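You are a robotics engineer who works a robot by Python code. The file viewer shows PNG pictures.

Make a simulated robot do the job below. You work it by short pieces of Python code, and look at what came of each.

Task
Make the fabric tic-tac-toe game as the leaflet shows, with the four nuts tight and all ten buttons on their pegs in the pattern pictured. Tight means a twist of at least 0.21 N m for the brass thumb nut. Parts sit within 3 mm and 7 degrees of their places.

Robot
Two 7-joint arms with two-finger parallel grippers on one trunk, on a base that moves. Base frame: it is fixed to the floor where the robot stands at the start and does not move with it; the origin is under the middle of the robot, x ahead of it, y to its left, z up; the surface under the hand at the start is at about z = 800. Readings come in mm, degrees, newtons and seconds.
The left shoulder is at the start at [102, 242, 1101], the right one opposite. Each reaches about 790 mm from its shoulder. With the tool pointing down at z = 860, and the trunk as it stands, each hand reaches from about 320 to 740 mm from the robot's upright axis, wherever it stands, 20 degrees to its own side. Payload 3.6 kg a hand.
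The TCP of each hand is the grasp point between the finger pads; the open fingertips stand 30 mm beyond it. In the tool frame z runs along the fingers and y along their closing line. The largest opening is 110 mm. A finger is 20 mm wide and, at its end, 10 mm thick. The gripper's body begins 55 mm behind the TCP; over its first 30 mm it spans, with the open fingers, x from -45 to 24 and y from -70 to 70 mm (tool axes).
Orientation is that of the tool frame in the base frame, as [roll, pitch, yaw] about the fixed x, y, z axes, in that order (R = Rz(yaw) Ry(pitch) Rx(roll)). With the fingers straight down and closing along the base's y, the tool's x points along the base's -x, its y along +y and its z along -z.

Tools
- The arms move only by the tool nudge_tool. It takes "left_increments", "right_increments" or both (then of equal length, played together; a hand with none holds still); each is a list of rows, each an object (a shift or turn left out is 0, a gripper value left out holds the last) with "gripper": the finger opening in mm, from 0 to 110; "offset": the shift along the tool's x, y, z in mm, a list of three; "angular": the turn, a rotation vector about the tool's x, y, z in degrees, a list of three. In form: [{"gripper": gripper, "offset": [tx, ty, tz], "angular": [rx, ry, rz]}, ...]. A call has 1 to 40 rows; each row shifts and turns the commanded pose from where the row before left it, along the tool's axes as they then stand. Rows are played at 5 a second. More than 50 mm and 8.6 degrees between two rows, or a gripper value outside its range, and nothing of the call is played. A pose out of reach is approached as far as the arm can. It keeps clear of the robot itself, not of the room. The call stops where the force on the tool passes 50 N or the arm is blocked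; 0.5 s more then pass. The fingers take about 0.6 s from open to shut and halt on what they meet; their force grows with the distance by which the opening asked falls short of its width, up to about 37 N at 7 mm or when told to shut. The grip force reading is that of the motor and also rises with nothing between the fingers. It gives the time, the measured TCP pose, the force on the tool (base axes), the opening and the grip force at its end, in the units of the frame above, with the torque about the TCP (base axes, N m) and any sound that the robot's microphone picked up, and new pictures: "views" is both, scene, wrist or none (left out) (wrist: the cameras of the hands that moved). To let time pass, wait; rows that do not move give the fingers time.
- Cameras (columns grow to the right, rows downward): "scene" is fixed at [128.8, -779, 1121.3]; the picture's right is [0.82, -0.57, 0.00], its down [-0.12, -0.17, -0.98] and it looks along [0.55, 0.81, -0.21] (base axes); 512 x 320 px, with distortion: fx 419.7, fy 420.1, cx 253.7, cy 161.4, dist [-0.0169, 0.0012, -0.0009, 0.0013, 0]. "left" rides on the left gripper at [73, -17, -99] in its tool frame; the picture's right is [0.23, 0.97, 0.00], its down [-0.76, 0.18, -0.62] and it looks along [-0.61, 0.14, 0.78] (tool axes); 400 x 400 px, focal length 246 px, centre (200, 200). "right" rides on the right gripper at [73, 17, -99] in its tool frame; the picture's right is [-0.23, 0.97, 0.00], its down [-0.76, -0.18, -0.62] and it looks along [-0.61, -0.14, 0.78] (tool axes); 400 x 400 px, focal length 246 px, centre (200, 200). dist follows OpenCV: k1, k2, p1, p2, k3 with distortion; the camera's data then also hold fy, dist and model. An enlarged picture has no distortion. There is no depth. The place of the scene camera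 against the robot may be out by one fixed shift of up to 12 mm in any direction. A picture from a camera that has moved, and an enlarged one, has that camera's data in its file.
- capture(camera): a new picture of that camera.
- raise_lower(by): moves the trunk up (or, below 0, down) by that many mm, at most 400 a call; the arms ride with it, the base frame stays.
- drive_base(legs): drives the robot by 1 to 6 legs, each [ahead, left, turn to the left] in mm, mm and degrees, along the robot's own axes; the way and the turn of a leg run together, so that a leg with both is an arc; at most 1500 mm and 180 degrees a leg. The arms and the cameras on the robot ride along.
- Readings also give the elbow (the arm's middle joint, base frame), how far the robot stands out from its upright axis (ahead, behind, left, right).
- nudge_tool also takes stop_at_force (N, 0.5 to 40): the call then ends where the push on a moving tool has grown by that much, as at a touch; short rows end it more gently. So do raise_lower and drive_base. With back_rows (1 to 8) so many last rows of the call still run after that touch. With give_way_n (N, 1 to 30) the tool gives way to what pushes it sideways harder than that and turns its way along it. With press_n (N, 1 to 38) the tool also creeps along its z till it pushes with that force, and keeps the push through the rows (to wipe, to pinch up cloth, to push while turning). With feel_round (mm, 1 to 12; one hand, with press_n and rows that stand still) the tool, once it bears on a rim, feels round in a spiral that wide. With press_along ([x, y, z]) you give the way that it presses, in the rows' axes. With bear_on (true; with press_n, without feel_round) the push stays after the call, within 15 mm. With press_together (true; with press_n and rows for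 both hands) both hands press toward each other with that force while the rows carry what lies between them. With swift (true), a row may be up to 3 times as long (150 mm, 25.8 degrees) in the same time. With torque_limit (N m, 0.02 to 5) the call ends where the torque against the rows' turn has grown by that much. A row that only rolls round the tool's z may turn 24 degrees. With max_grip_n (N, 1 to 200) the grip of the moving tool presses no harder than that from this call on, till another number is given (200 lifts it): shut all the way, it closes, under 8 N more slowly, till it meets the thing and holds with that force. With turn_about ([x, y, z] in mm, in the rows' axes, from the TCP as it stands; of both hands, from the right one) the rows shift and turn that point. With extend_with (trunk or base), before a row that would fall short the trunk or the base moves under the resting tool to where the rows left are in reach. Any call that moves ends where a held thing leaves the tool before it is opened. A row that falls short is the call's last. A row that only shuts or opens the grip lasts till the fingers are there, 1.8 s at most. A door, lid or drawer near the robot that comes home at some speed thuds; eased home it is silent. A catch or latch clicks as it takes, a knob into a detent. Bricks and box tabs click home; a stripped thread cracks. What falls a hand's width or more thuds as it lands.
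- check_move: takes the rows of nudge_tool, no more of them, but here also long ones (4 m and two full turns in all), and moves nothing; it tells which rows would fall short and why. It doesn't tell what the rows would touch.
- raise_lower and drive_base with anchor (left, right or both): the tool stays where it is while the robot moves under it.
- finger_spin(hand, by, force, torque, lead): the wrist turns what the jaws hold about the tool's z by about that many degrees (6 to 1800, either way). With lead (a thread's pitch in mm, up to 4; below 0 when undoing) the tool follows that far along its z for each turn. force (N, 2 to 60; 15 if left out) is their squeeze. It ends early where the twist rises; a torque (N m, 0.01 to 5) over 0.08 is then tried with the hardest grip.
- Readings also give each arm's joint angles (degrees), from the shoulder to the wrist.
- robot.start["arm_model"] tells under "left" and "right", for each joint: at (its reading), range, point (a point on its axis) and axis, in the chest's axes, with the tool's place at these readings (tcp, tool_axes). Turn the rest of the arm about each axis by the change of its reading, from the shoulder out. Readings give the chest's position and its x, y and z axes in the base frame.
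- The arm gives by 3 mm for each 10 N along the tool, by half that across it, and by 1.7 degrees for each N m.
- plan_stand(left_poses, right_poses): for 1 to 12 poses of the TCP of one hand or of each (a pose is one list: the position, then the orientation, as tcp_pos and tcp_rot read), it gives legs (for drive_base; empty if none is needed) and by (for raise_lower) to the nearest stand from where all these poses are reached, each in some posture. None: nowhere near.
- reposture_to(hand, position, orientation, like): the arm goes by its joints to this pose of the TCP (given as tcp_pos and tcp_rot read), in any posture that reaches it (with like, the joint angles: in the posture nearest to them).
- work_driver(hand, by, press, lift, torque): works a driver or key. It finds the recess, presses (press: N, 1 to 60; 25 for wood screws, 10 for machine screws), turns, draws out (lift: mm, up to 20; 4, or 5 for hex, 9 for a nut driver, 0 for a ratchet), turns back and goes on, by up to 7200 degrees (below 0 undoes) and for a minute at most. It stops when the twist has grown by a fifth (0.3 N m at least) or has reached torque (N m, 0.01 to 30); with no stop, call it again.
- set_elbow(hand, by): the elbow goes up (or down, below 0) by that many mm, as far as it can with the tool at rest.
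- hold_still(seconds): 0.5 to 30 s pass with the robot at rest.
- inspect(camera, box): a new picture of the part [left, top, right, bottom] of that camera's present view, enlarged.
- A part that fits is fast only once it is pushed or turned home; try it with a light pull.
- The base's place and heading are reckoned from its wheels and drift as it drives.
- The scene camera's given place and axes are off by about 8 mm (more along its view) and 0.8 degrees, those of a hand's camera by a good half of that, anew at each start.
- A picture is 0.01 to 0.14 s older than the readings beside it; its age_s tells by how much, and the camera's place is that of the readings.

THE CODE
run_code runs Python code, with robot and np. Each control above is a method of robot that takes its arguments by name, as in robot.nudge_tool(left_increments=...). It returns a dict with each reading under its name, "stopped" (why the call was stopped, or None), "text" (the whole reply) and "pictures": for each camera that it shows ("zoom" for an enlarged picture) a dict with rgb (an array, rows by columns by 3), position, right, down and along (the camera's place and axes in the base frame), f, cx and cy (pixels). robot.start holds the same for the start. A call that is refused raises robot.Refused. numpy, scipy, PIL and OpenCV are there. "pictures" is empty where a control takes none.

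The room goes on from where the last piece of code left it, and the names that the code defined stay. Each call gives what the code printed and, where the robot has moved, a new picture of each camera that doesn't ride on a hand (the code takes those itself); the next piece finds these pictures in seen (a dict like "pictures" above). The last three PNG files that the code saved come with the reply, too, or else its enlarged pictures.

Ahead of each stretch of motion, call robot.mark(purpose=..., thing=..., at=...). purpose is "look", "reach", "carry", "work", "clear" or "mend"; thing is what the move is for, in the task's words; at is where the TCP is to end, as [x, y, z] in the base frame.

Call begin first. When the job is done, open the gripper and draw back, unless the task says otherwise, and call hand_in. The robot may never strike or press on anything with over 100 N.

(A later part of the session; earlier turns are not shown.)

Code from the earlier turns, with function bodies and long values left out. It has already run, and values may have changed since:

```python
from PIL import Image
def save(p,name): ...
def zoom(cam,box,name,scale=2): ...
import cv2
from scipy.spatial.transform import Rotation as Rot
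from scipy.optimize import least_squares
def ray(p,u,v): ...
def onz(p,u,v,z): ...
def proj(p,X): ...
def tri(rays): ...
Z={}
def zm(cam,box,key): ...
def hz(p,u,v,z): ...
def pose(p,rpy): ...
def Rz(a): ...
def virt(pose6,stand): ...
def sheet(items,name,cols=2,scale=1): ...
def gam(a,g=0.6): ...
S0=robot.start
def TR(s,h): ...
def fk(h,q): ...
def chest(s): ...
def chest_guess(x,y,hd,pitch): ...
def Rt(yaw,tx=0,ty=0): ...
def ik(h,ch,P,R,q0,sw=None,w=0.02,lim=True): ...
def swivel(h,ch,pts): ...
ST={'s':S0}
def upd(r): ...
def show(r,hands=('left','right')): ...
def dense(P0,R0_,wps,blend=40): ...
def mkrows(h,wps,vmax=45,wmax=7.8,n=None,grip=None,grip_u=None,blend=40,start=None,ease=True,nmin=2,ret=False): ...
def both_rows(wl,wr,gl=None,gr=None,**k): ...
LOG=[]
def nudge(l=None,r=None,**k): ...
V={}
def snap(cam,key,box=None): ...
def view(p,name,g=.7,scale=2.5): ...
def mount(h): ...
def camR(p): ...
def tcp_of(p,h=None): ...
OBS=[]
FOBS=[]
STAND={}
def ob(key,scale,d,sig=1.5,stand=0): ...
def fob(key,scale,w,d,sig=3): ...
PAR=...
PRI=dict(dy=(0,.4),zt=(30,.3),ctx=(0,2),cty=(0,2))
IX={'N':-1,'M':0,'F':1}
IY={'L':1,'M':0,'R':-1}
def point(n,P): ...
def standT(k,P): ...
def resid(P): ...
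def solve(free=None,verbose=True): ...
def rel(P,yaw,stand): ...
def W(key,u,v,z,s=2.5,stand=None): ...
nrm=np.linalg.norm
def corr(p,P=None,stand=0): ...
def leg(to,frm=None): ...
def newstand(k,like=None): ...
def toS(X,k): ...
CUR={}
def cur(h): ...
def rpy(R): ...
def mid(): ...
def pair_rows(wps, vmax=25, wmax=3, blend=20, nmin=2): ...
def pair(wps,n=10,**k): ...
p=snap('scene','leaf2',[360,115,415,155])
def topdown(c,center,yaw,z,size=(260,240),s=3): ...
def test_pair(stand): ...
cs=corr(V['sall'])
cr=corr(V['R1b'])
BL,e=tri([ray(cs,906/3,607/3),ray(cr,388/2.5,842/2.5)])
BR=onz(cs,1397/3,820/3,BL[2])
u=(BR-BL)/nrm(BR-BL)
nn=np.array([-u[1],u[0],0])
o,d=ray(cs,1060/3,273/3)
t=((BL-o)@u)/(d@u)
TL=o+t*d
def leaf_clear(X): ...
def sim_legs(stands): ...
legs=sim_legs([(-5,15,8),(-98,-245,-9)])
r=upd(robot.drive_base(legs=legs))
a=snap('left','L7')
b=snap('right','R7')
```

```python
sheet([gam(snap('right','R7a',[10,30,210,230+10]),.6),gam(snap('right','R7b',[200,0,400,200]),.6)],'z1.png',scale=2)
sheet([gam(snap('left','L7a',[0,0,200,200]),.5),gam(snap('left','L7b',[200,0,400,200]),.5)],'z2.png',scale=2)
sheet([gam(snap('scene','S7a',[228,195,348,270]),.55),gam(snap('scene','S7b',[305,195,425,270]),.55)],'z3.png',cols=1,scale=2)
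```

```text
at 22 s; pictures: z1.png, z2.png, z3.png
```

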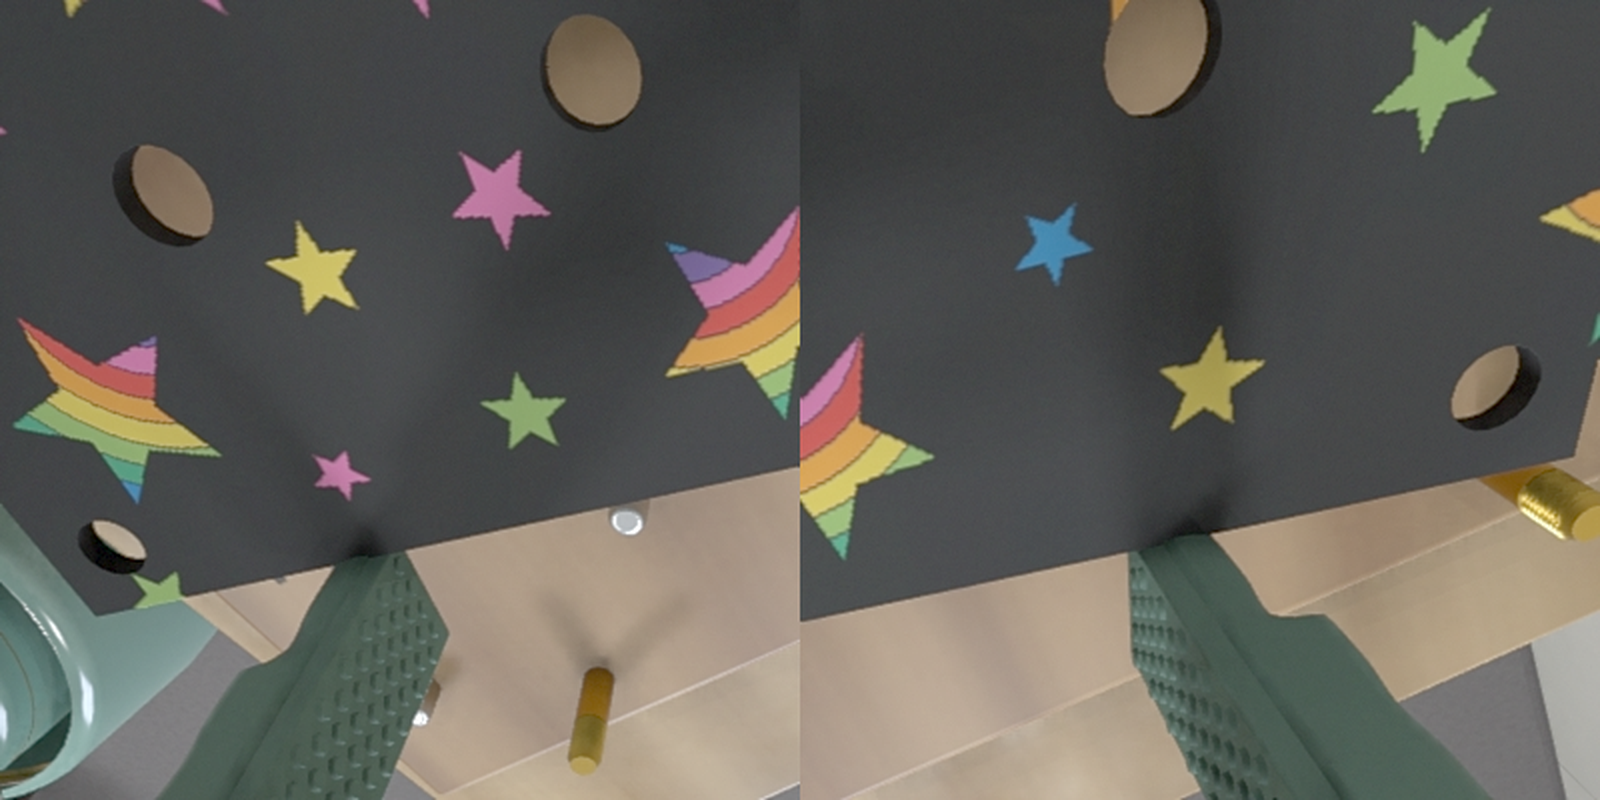

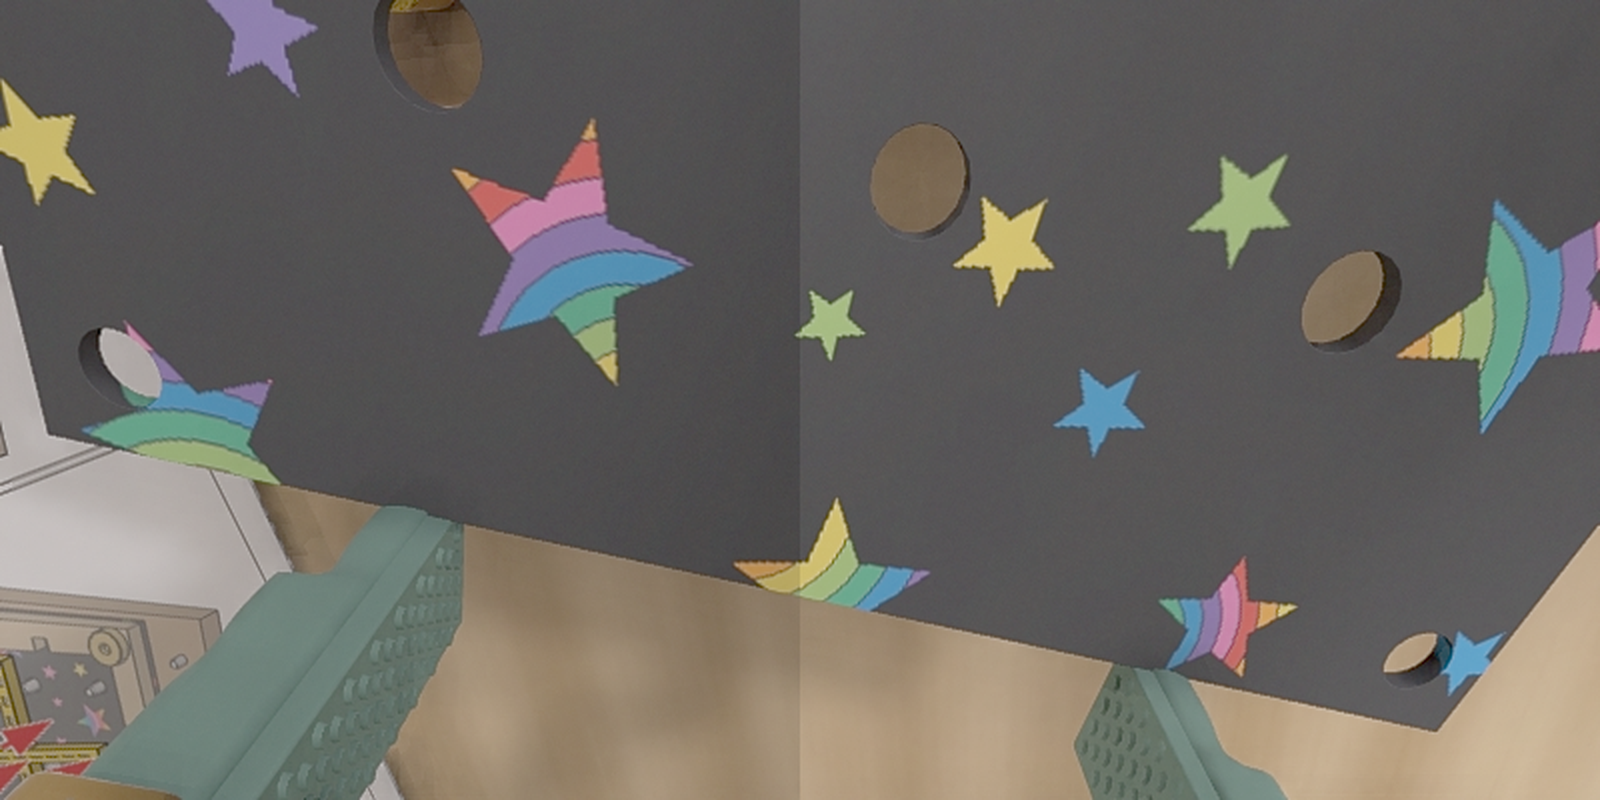

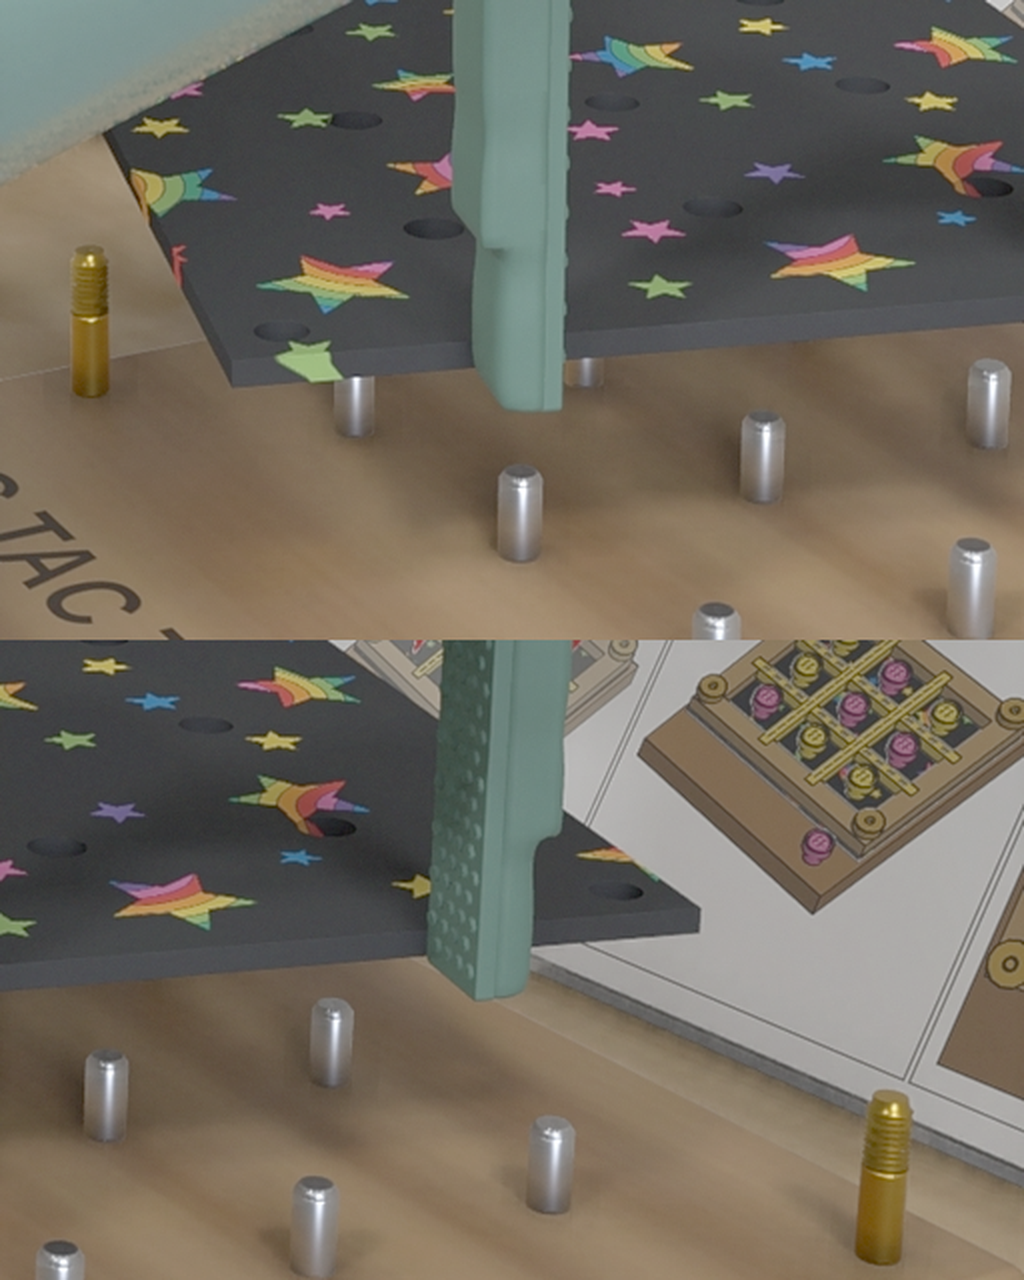

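```python
for k in ('lt','fl1','fl2','a','rb','fr1','fr2','b','c'): V[k]['s']=S0
def rv(v): return cv2.Rodrigues(np.radians(np.array(v,float)))[0]
def rest(p): return '%s%.1f'%(p['cam'][0],p['s']['t'])
def tcp_avg(p):
    if '_avg' not in p:
        t,R=tcp_of(p);t2,R2=TR(p['s'],p['cam'])
        p['_avg']=((t+t2)/2,Rot.from_rotvec(Rot.from_matrix(R2@R.T).as_rotvec()/2).as_matrix()@R)
    return p['_avg']
MT={h:mount(h) for h in ('left','right')}
def tcp_fit(p,P=None,stand=0):
    P=P or PAR;t,R=tcp_avg(p);k=rest(p)
    if k+'_0' in P: t=t+[P[k+'_%d'%i] for i in range(3)];R=rv([P[k+'_%d'%i] for i in range(3,6)])@R
    if stand:
        Rs,ts=standT(stand,P);t=Rs@t+ts;R=Rs@R
    return t,R
def corr(p,P=None,stand=0,tcp=None):
    P=P or PAR;c=p['cam'];d=[P[c+str(i)] for i in range(6)]
    if c=='scene':
        if '_R' not in p: p['_R']=camR(p)
        R=p['_R'];pos=np.array(p['position'])
    else:
        t,Rt_=tcp or tcp_fit(p,P,stand);pos=t+Rt_@MT[c][0];R=Rt_@MT[c][1]
    pos=pos+R@d[:3];R=R@rv(d[3:])
    return dict(position=pos,right=R[:,0],down=R[:,1],along=R[:,2],f=p['f']*(1+P.get(c+'f',0)/100),cx=p['cx'],cy=p['cy'],rgb=p['rgb'],cam=c)
def Rz(a):
    c,s=np.cos(np.radians(a)),np.sin(np.radians(a));return np.array([[c,-s,0],[s,c,0],[0,0,1.]])
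point0=point
def inst(k,x,y,z,t,tilt=2):
    for a,v in zip(('x','y','z','t','a','b'),(x,y,z,t,0,0)): PAR['I'+k+a]=v
    PRI['I'+k+'a']=(0,tilt);PRI['I'+k+'b']=(0,tilt)
def instT(k,P=None):
    P=P or PAR;return np.array([P['I'+k+a] for a in 'xyz']),rv([P['I'+k+'a'],P['I'+k+'b'],0])@Rz(P['I'+k+'t'])
def point(n,P):
    if '@' not in n: return point0(n,P)
    n,k=n.split('@');c,Rc=instT(k,P);i,j=IX[n[1]],IY[n[2]]
    a,b={'c':(P['sa']+P['mg'],P['sb']+P['mg']),'h':(P['sa'],P['sb']),'g':(P['pa'],P['pb']),'i':(P['sa']-P['mg'],P['sb']-P['mg'])}[n[0]]
    return c+Rc@[i*a,j*b,0]
I3=(np.zeros(3),np.eye(3))
def resid(P,obs=None,fobs=None,pri=None):
    r=[];C={}
    for key,n,u,v,s in (OBS if obs is None else obs):
        if key not in C: C[key]=corr(V[key],P,STAND[key])
        r+=list((proj(C[key],point(n,P))-[u,v])/s)
    C={}
    for key,sx,sy,w,u,v,s in (FOBS if fobs is None else fobs):
        if key not in C: C[key]=corr(V[key],P,tcp=I3)
        r+=list((proj(C[key],[sx*P['wx'],sy*(w/2+P['dy']),P['zt']])-[u,v])/s)
    for k in (PRI if pri is None else pri): r.append((P[k]-PRI[k][0])/PRI[k][1])
    return np.array(r)
def addrests():
    for o in OBS:
        p=V[o[0]]
        if p['cam']!='scene' and rest(p)+'_0' not in PAR:
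            for i in range(6): PAR[rest(p)+'_%d'%i]=0;PRI[rest(p)+'_%d'%i]=(0,.65 if i<3 else .1)
SD={}
def solve(free=None,verbose=True,nfev=12):
    addrests();ks=list(free or PAR)
    s=least_squares(lambda x:resid({**PAR,**dict(zip(ks,x))}),[PAR[k] for k in ks],loss='soft_l1',f_scale=2,x_scale='jac',max_nfev=nfev,diff_step=None)
    PAR.update(zip(ks,s.x));sd=np.sqrt(np.diag(np.linalg.pinv(s.jac.T@s.jac)));r=resid(PAR);SD.update(zip(ks,sd))
    if verbose: print(' '.join('%s=%.2f(%.2f)'%(k,PAR[k],e) for k,e in zip(ks,sd) if '_' not in k and k[0] not in 'YPN'))
    print('rms',r.std(),[(o[0],o[1],np.round(r[2*i:2*i+2],1).tolist()) for i,o in enumerate(OBS+FOBS) if np.abs(r[2*i:2*i+2]).max()>2.2])
def at(d,k): return {n+'@'+k:v for n,v in d.items()}
newstand(2);inst('7',591,-245,883,-23)
RF=[dict(gNR=(163,196),gMR=(591,73),hNR=(112,547),cNR=(96,615)),dict(hFR=(696,388),cFR=(774,457))]
LF=[dict(hFL=(121,367),cFL=(48,433)),dict(gML=(121,182),gNL=(551,301),hNL=(618,660),cNL=(637,731))]
ob('R7a',2,{**at(RF[0],'7'),'pNR':(627,521),'sNR':(583,765)},1.2,stand=2)
ob('R7b',2,{**at(RF[1],'7'),'sFR':(788,523)},1.5,stand=2)
ob('L7a',2,at(LF[0],'7'),1.5,stand=2);ob('L7b',2,at(LF[1],'7'),1.2,stand=2)
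ob('S7a',2,{**at(dict(hNR=(282,331),cNR=(231,360),gNR=(434,229),gMR=(713,207),gNM=(356,120),gMM=(612,103),gFM=(863,86)),'7'),'sNL':(90,250),'pNM':(521,471),'pMM':(764,417),'pFM':(990,365),'pMR':(973,544),'pNR':(716,610)},1.2)
ob('S7b',2,{**at(dict(hFR=(616,251),cFR=(700,267)),'7'),'pFR':(553,483),'sFR':(890,457)},1.2)
import time;t0=time.time();solve();print(time.time()-t0)
for h,k in (('left','L7a'),('right','R7a')):
    t,R=tcp_fit(V[k],stand=2);c,Rc=instT('7');print(h,'tcp in fabric',Rc.T@(t-c),rpy(Rc.T@R))
```

```text
bx=575.57(0.71) by=-310.45(0.79) bt=-7.66(0.10) sa=91.50(0.23) sb=103.39(0.22) pa=53.70(0.15) pb=61.58(0.18) zs=855.44(0.85) zp=841.52(0.86) fx=807.51(0.55) fy=103.66(0.43) ft=-3.63(0.11) zf=820.27(0.86) cx=823.09(0.68) cy=342.87(0.65) ct=-3.77(0.11) cz=832.86(0.86) ctx=0.08(0.13) cty=0.02(0.13) mg=10.96(0.08) zB=826.01(0.79) zN=820.38(0.86) wx=9.91(0.07) dy=1.19(0.21) zt=29.98(0.30) left0=1.88(0.32) left1=3.63(0.40) left2=-8.46(0.78) left3=-0.32(0.13) left4=-0.31(0.10) left5=-0.40(0.06) right0=2.36(0.32) right1=-2.07(0.39) right2=-1.52(0.81) right3=0.06(0.13) right4=0.08(0.11) right5=0.31(0.06) scene0=-4.98(1.51) scene1=3.93(1.18) scene2=11.29(2.36) scene3=-0.29(0.05) scene4=0.51(0.08) scene5=0.09(0.06) p10x=433.65(0.89) p10y=-376.58(1.06) p10z=836.53(0.99) leftf=0.15(0.22) rightf=0.51(0.28) scenef=0.10(0.21) S1x=-2.59(0.94) S1y=-1.51(0.87) S1t=-0.07(0.12) S1z=-0.01(0.53) S2x=0.02(1.16) S2y=-0.27(0.91) S2t=-0.02(0.16) S2z=0.24(0.52) I7x=592.34(0.75) I7y=-245.53(0.74) I7z=882.35(0.79) I7t=-23.04(0.14) I7a=0.19(0.10) I7b=-0.12(0.09)
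rms 0.6917117807398004 [('c', 'Y2', [-2.9, -1.8]), ('R7b', 'sFR', [-0.2, 3.6]), ('S7a', 'cNR@7', [2.4, 1.0]), ('S7a', 'gNM@7', [-3.5, 0.4]), ('S7a', 'gMM@7', [-2.7, -0.3]), ('S7a', 'gFM@7', [-4.0, -0.6])]
11.458727598190308
left tcp in fabric [ -0.1 125.1  22.2] [179.96, 0.51, -90.01]
right tcp in fabric [  -0.9 -125.2   23.2] [-179.8, 0.82, 89.73]
at 22 s; pictures: none, as the robot has not moved
```

```python
c,Rc=instT('7');Rs,ts=standT(2,PAR)
d=Rs.T@np.array([PAR['bx']-c[0],PAR['by']-c[1],0]);dyaw=PAR['bt']-PAR['I7t'];dz=PAR['zs']+8-c[2];print(d,dyaw,dz)
wps=[(d+[0,0,-5],dyaw),(d+[0,0,dz],dyaw)]
rl,rr=pair_rows(wps,vmax=16,blend=8);t=robot.check_move(left_increments=rl,right_increments=rr)['text'];print(len(rl),t)
if t.startswith('every'):
    r=pair(wps,vmax=16,blend=8)
    sheet([gam(snap('right','R8a',[10,30,210,240]),.6),gam(snap('right','R8b',[200,0,400,200]),.6)],'z1.png',scale=2)
    sheet([gam(snap('left','L8a',[0,0,200,200]),.5),gam(snap('left','L8b',[200,0,400,200]),.5)],'z2.png',scale=2)
    sheet([gam(snap('scene','S8a',[220,210,348,290]),.55),gam(snap('scene','S8b',[300,210,428,290]),.55)],'z3.png',cols=1,scale=2)
```

```text
[-16.7 -64.9   0. ] 15.375795019014587 -18.912243728468866
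8 every row is in reach
t 23.9 stopped None base [-101.6, -252.2, -8.1] out [742.0, 326.0, 404.0, 344.0] chest [40.4, -270.0, 975.2]
  left [592.7, -192.0, 889.0] [180.0, 0.3, -97.8] F [0.4, 1.9, 4.6] T [0.01, 0.02, -0.03] w 100.0 0.0 
     q [133.8, 21.4, -105.8, 66.3, 146.3, -110.6, 168.6] elb [386.7, 13.1, 1067.9]
  right [558.2, -427.0, 885.5] [179.9, 0.0, 82.3] F [0.7, -0.8, 0.7] T [-0.02, 0.0, -0.01] w 100.0 0.0 
     q [134.0, 9.9, -108.0, 59.0, -99.7, 107.9, -79.4] elb [312.3, -582.8, 1070.5]
  ["left joints allow a turn about the tool's z of: [360.0, -20.0]", "right joints allow a turn about the tool's z of: [270.0, -90.0]"]
[ 592.3 -193.1  889.7] [-179.96, 0.15, -97.69]
[ 558.9 -426.8  886.1] [180.0, -0.0, 82.2]
236.1393020046155
at 24 s; pictures: scene, z1.png, z2.png, z3.png
```

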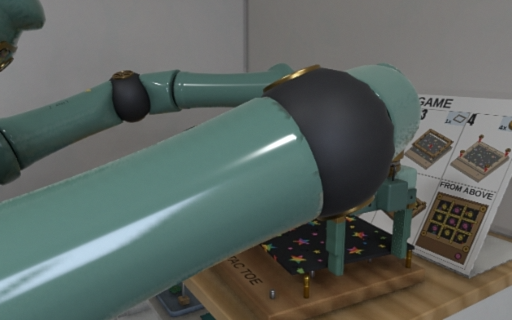

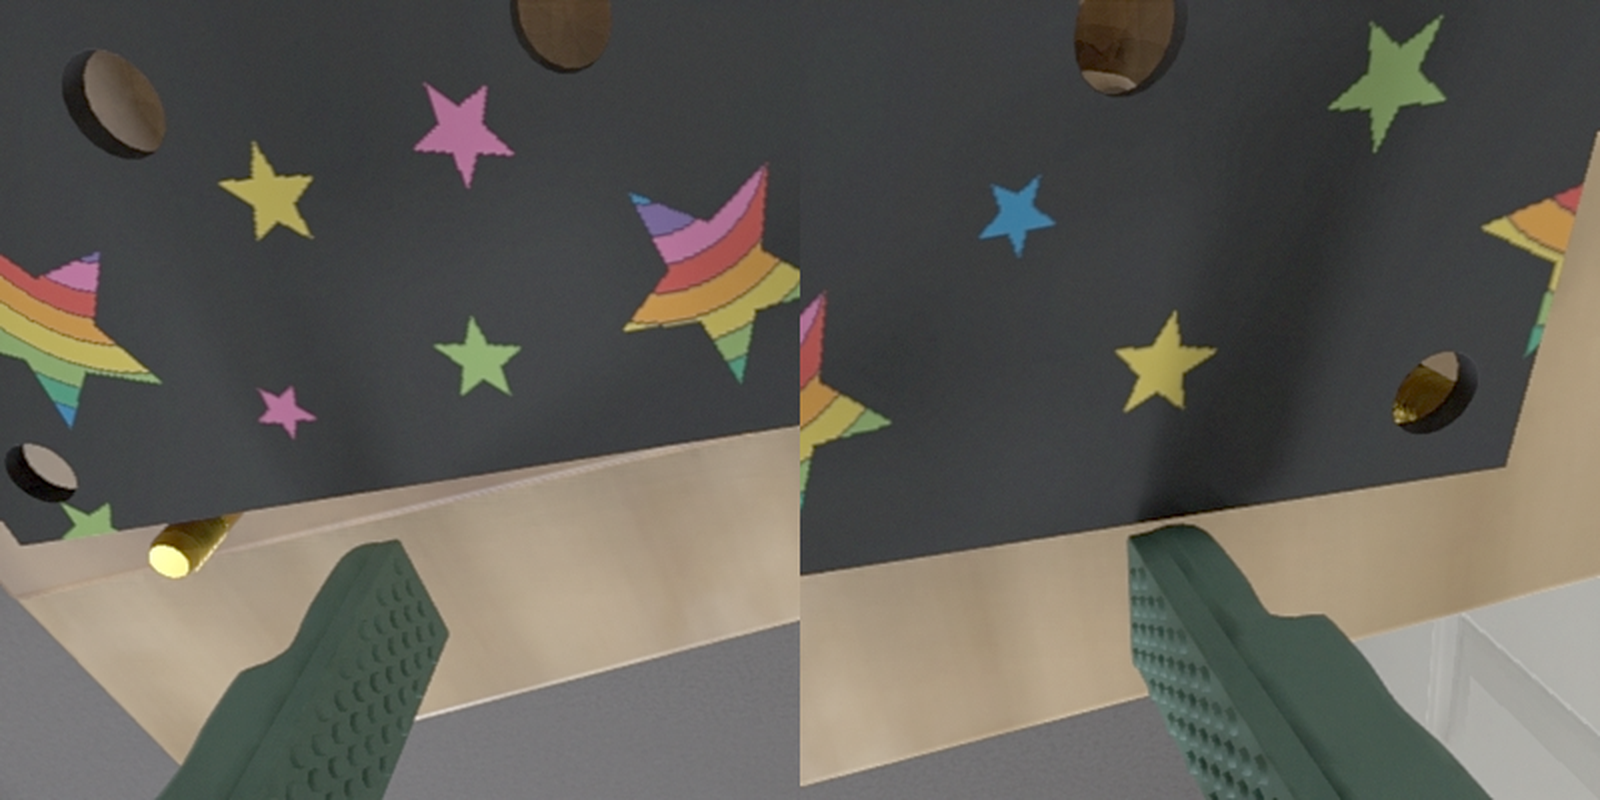

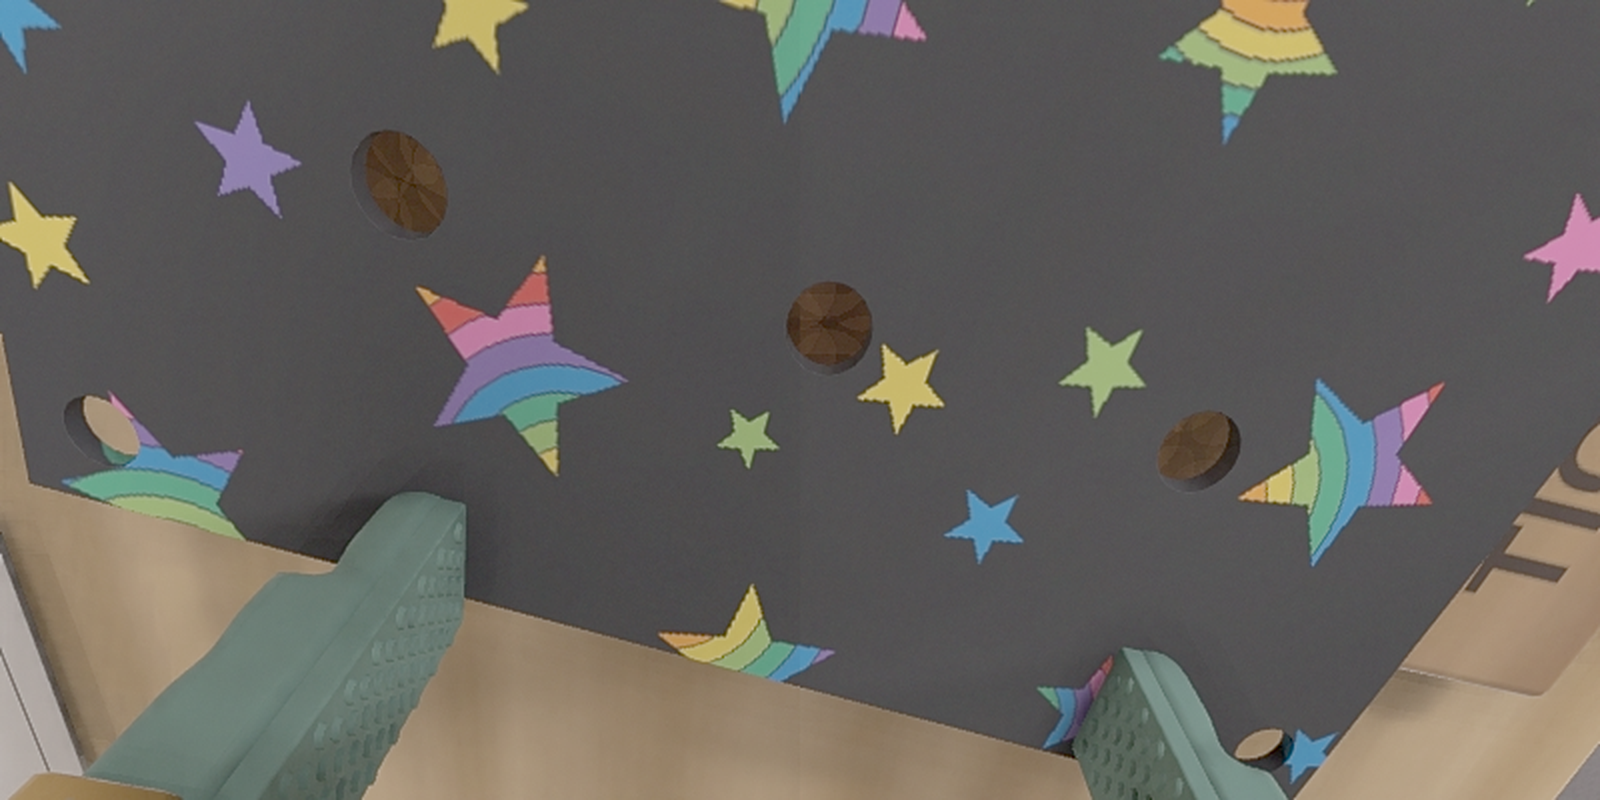

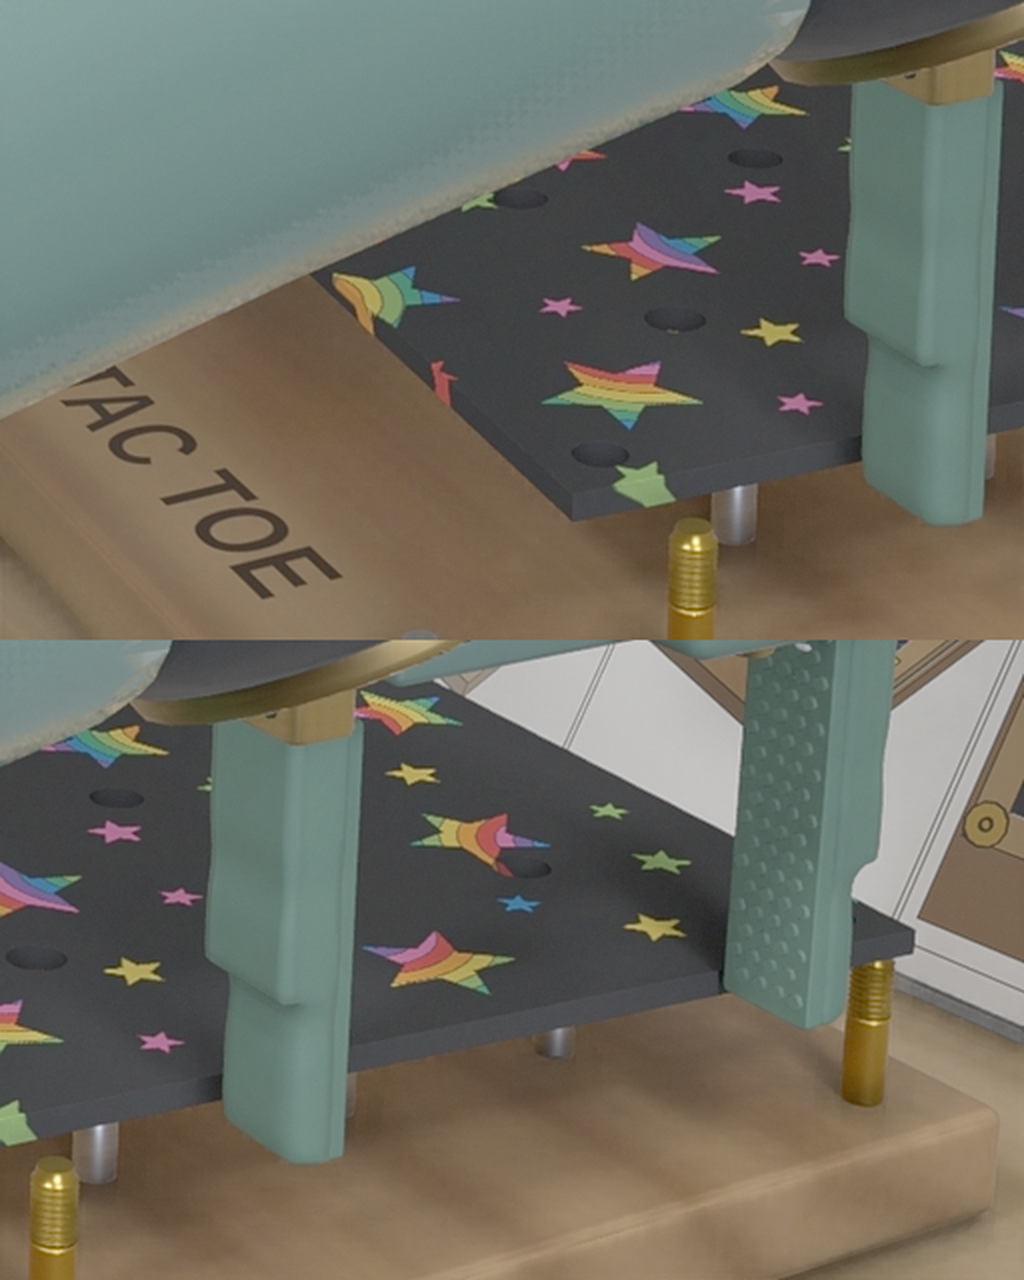

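```python
print(LOG[-1]['text'])
inst('8',578,-298,859.5,-13)
ob('R8a',2,{**at(dict(gNR=(114,104),hNR=(42,473),cNR=(20,545)),'8'),'sNR':(170,560)},1.2,stand=2)
ob('R8b',2,at(dict(hFR=(635,392),cFR=(706,465)),'8'),1.2,stand=2)
ob('L8a',2,at(dict(hFL=(102,430),cFL=(30,484),gFL=(399,185)),'8'),1.5,stand=2)
ob('L8b',2,at(dict(gML=(29,328),gNL=(399,451),hNL=(466,750)),'8'),1.5,stand=2)
ob('S8a',2,{**at(dict(hNR=(600,454),cNR=(572,492),gNR=(675,319),gNM=(521,199),gMM=(755,158)),'8'),'sNR':(693,524)},1.2)
ob('S8b',2,at(dict(cFR=(914,290)),'8'),1.2)
solve()
Bc=np.array([PAR['bx'],PAR['by'],0]);Rb=Rz(PAR['bt']);c,Rc=instT('8')
print('fabric in board',Rb.T@(c-Bc),PAR['I8t']-PAR['bt'])
for n in ('NL','FL','FR','NR'): print('stud',n,'in fabric',Rc.T@(point('s'+n,PAR)-c))
for h,k in (('left','L8a'),('right','R8a')):
    t,R=tcp_fit(V[k],stand=2);print(h,'tcp in fabric',Rc.T@(t-c),rpy(Rc.T@R),'in board',Rb.T@(t-Bc))
```

```text
t: 23.9
left_tcp_pos: [592.7, -192.0, 889.0]
left_tcp_rot: [180.0, 0.3, -97.8]
left_contact_force: [0.4, 1.9, 4.6]
left_wrist_torque: [0.01, 0.02, -0.03]
left_gripper_width: 100.0
left_grasp_force: 0.0
left_joint angles: [133.8, 21.4, -105.8, 66.3, 146.3, -110.6, 168.6]
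left_elbow: [386.7, 13.1, 1067.9]
right_tcp_pos: [558.2, -427.0, 885.5]
right_tcp_rot: [179.9, 0.0, 82.3]
right_contact_force: [0.7, -0.8, 0.7]
right_wrist_torque: [-0.02, 0.0, -0.01]
right_gripper_width: 100.0
right_grasp_force: 0.0
right_joint angles: [134.0, 9.9, -108.0, 59.0, -99.7, 107.9, -79.4]
right_elbow: [312.3, -582.8, 1070.5]
left joints allow a turn about the tool's z of: [360.0, -20.0]
right joints allow a turn about the tool's z of: [270.0, -90.0]
trunk travel left (down, up): [-89.0, 674.0]
robot x, y, heading: [-101.6, -252.2, -8.1]
stands out: [742.0, 326.0, 404.0, 344.0]
chest position: [40.4, -270.0, 975.2]
chest axes: [[0.9096, -0.1316, -0.394], [0.1432, 0.9897, -0.0001], [0.39, -0.0563, 0.9191]]
bx=575.35(0.71) by=-310.42(0.79) bt=-7.68(0.09) sa=91.51(0.22) sb=103.30(0.22) pa=53.69(0.14) pb=61.48(0.18) zs=855.60(0.82) zp=841.54(0.83) fx=807.31(0.56) fy=103.82(0.43) ft=-3.68(0.11) zf=820.27(0.84) cx=823.02(0.68) cy=342.89(0.65) ct=-3.79(0.11) cz=832.89(0.84) ctx=0.11(0.13) cty=0.01(0.12) mg=10.90(0.07) zB=826.03(0.77) zN=820.44(0.84) wx=9.91(0.07) dy=1.20(0.19) zt=30.00(0.30) left0=1.86(0.30) left1=3.67(0.40) left2=-8.43(0.73) left3=-0.31(0.13) left4=-0.31(0.09) left5=-0.35(0.06) right0=2.44(0.30) right1=-2.10(0.38) right2=-1.45(0.74) right3=0.06(0.13) right4=0.05(0.10) right5=0.36(0.06) scene0=-5.12(1.50) scene1=4.02(1.08) scene2=10.87(2.32) scene3=-0.28(0.05) scene4=0.51(0.08) scene5=0.07(0.06) p10x=433.49(0.89) p10y=-376.59(1.05) p10z=836.57(0.96) leftf=0.18(0.22) rightf=0.42(0.25) scenef=0.16(0.21) S1x=-2.56(0.95) S1y=-1.55(0.87) S1t=-0.06(0.12) S1z=0.02(0.52) S2x=0.17(0.93) S2y=-0.36(0.84) S2t=-0.06(0.12) S2z=0.29(0.49) I7x=592.36(0.72) I7y=-245.74(0.73) I7z=882.36(0.77) I7t=-23.20(0.11) I7a=0.14(0.09) I7b=-0.16(0.08) I8x=579.14(0.75) I8y=-297.95(0.79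) I8z=860.45(0.81) I8t=-11.90(0.12) I8a=-0.02(0.11) I8b=0.03(0.09)
rms 0.6355074112877026 [('R7b', 'sFR', [0.3, 2.2]), ('S7a', 'gNM@7', [-2.2, 0.5]), ('S7a', 'gFM@7', [-2.4, -0.4]), ('S8a', 'gNM@8', [-2.3, -0.5])]
fabric in board [  2.1  12.9 860.4] -4.223107381468756
stud NL in fabric [-100.    83.3   -4.9]
stud FL in fabric [82.5 96.8 -4.8]
stud FR in fabric [  97.7 -109.3   -4.9]
stud NR in fabric [ -84.8 -122.7   -5. ]
left tcp in fabric [ -8.7 105.9  29.1] [-179.99, 0.25, -86.12] in board [  1.2 119.1 889.5]
right tcp in fabric [   5.6 -131.1   26.1] [179.92, -0.03, 93.88] in board [  -1.9 -118.3  886.6]
at 24 s; pictures: none, as the robot has not moved
```

```python
def cur(h):
    key=(h,ST['s']['t'])
    if key not in CUR: CUR[key]=tcp_avg(snap(h,'_'+h))
    return CUR[key]
CUR.clear()
def RS(R,k): return standT(k,PAR)[0].T@R
c,Rc=instT('8');yaw=PAR['I8t']-PAR['S2t']
F=lambda *v: toS(c+Rc@np.array(v,float),2)
sl=tcp_fit(V['L8a']);sr=tcp_fit(V['R8a']);sl=(sl[0]-[0,0,1.2],sl[1])
wl=[(F(-8.7,106,36),sl[1]),(F(0,130,36),Rt(yaw-90)),(F(0,130,20),)]
wr=[(F(3,-131,24),Rt(yaw+91)),(F(0,-129,20),Rt(yaw+90))]
robot.mark(purpose='mend',thing='fabric',at=F(0,130,20).tolist())
rl=mkrows('left',wl,vmax=6,blend=3,start=sl);rr=mkrows('right',wr,n=len(rl),blend=3,start=sr)
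t=robot.check_move(left_increments=rl,right_increments=rr)['text'];print(len(rl),t)
if t.startswith('every'):
    r=nudge(rl,rr);show(r)
    for h in ('left','right'):
        t,R=cur(h);Rs,ts=standT(2,PAR);print(h,Rc.T@(Rs@t+ts-c),rpy(Rc.T@Rs@R))
    a=snap('left','L9');b=snap('right','R9');sheet([gam(a,.6),gam(b,.7)],'z1.png',scale=2)
    view(snap('scene','S9',[220,200,428,310]),'z2.png',.6,2)
```

```text
10 every row is in reach
t 26.3 stopped None base [-101.6, -252.2, -8.1] out [753.0, 326.0, 412.0, 348.0] chest [40.6, -270.1, 975.1]
  left [605.1, -170.7, 878.9] [179.8, 0.1, -101.6] F [-0.6, -0.8, 0.5] T [0.03, 0.03, 0.01] w 99.9 0.0 
     q [131.7, 23.1, -104.7, 63.8, 144.8, -111.6, 161.9] elb [389.4, 19.8, 1052.6]
  right [554.9, -424.3, 881.2] [-179.8, 0.1, 78.4] F [0.3, 0.2, 0.3] T [0.0, 0.02, -0.02] w 100.0 0.1 
     q [133.6, 10.6, -107.6, 61.3, -100.1, 107.1, -73.5] elb [313.1, -587.0, 1070.1]
  ["left joints allow a turn about the tool's z of: [360.0, -30.0]", "right joints allow a turn about the tool's z of: [250.0, -100.0]"]
left [ -0.5 129.5  19.5] [179.79, 0.13, -89.62]
right [   1.9 -129.1   20.9] [-179.91, 0.12, 90.17]
at 26 s; pictures: scene, z1.png, z2.png
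```

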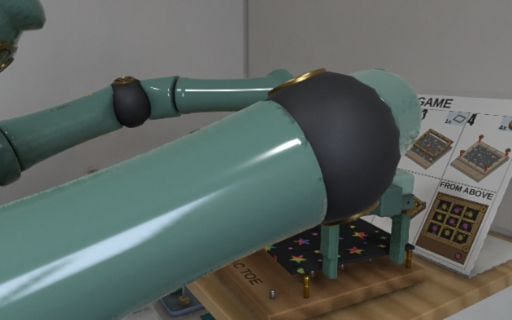

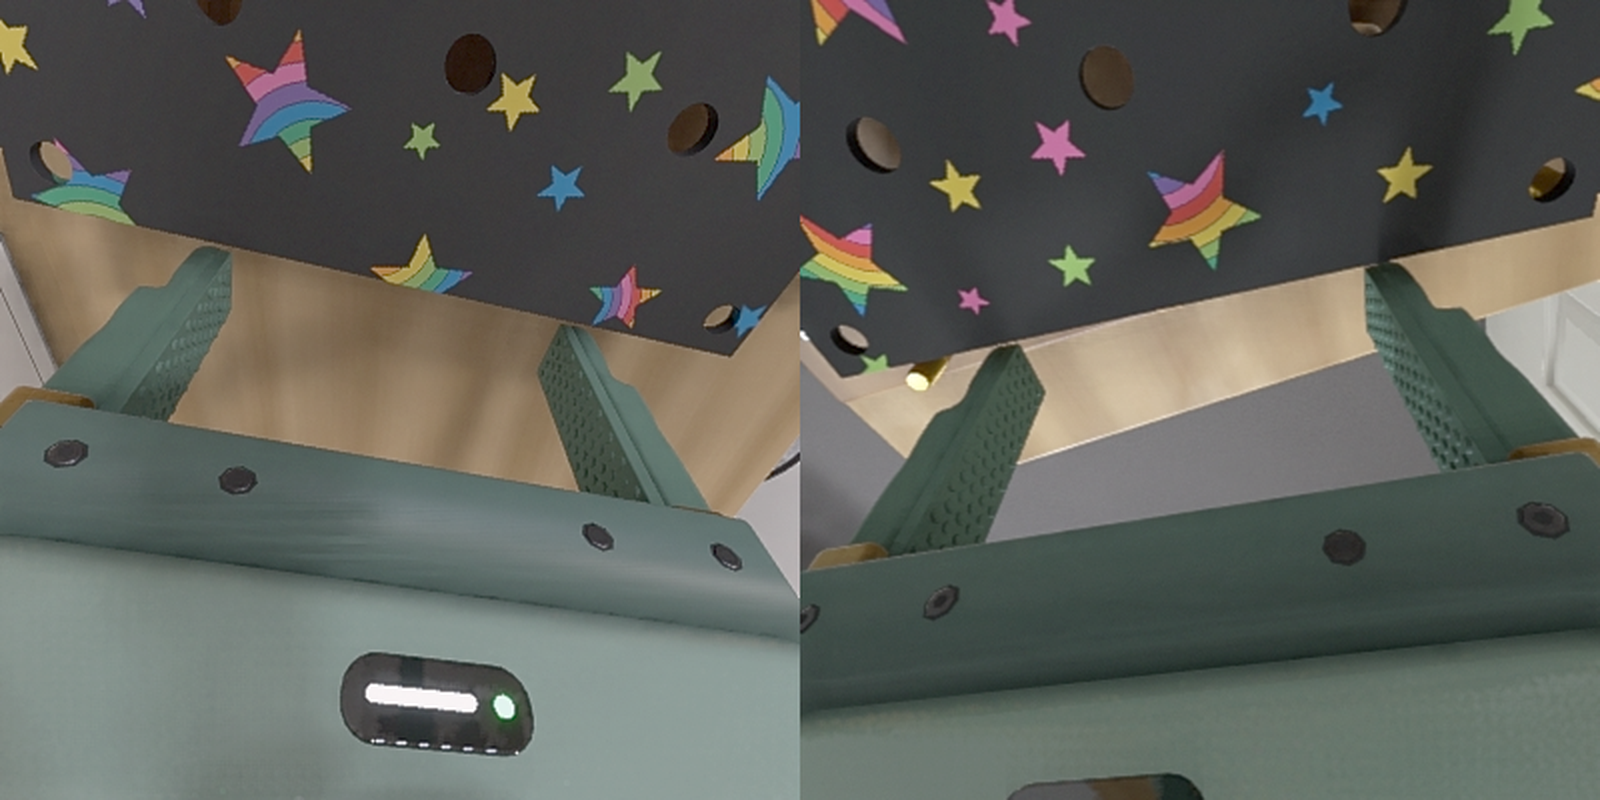

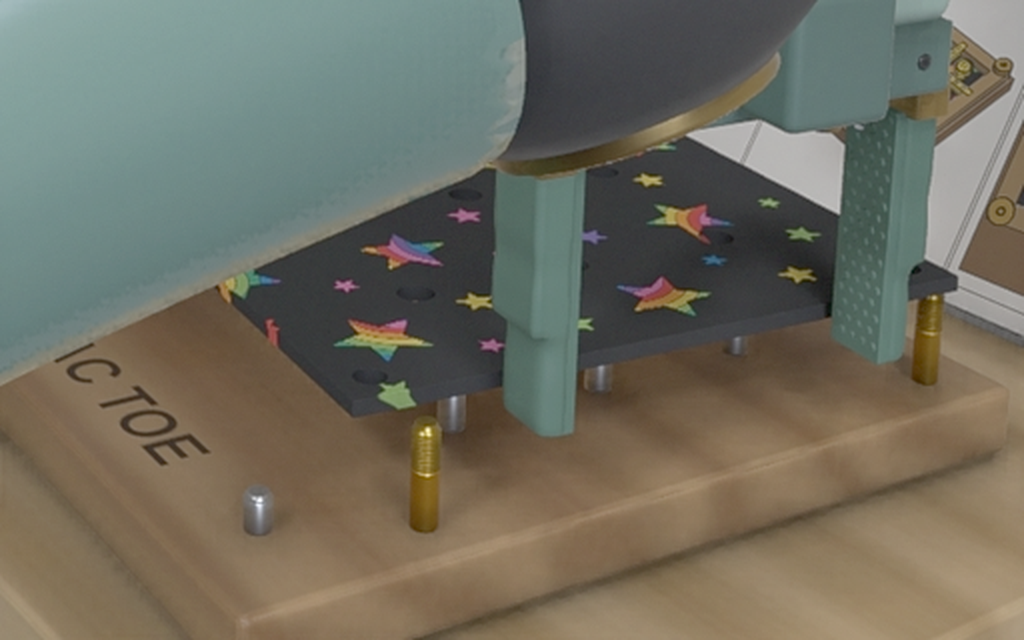

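```python
robot.mark(purpose='mend',thing='fabric',at=[592,-187,883])
still=[{'offset':[0,0,0]}]*5
r=nudge(still,still,press_n=14,press_together=True,turn_about=mid());show(r)
fl,fr=np.array(r['left_contact_force']),np.array(r['right_contact_force'])
sheet([gam(snap('right','R10a',[10,30,210,240]),.6),gam(snap('right','R10b',[200,0,400,200]),.6)],'z1.png',scale=2)
sheet([gam(snap('left','L10a',[0,0,200,200]),.5),gam(snap('left','L10b',[200,0,400,200]),.5)],'z2.png',scale=2)
sheet([gam(snap('scene','S10a',[220,210,348,290]),.55),gam(snap('scene','S10b',[300,210,428,290]),.55)],'z3.png',cols=1,scale=2)
```

```text
t 27.4 stopped None base [-101.6, -252.2, -8.1] out [753.0, 326.0, 407.0, 340.0] chest [40.9, -271.0, 974.9]
  left [605.5, -174.1, 879.9] [179.7, 0.8, -101.5] F [2.2, 14.1, 3.2] T [0.33, 0.06, 0.01] w 99.9 0.3 
     q [131.8, 22.1, -104.8, 63.4, 144.7, -111.9, 162.4] elb [389.9, 15.8, 1056.9]
  right [554.5, -418.8, 880.7] [179.9, 0.6, 78.5] F [-3.6, -14.6, 2.3] T [-0.32, 0.19, 0.12] w 100.1 0.4 
     q [133.5, 9.2, -107.9, 59.8, -100.3, 107.6, -74.0] elb [314.8, -575.4, 1067.3]
  ["left joints allow a turn about the tool's z of: [360.0, -20.0]", "right joints allow a turn about the tool's z of: [250.0, -100.0]"]
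at 27 s; pictures: scene, z1.png, z2.png, z3.png
```

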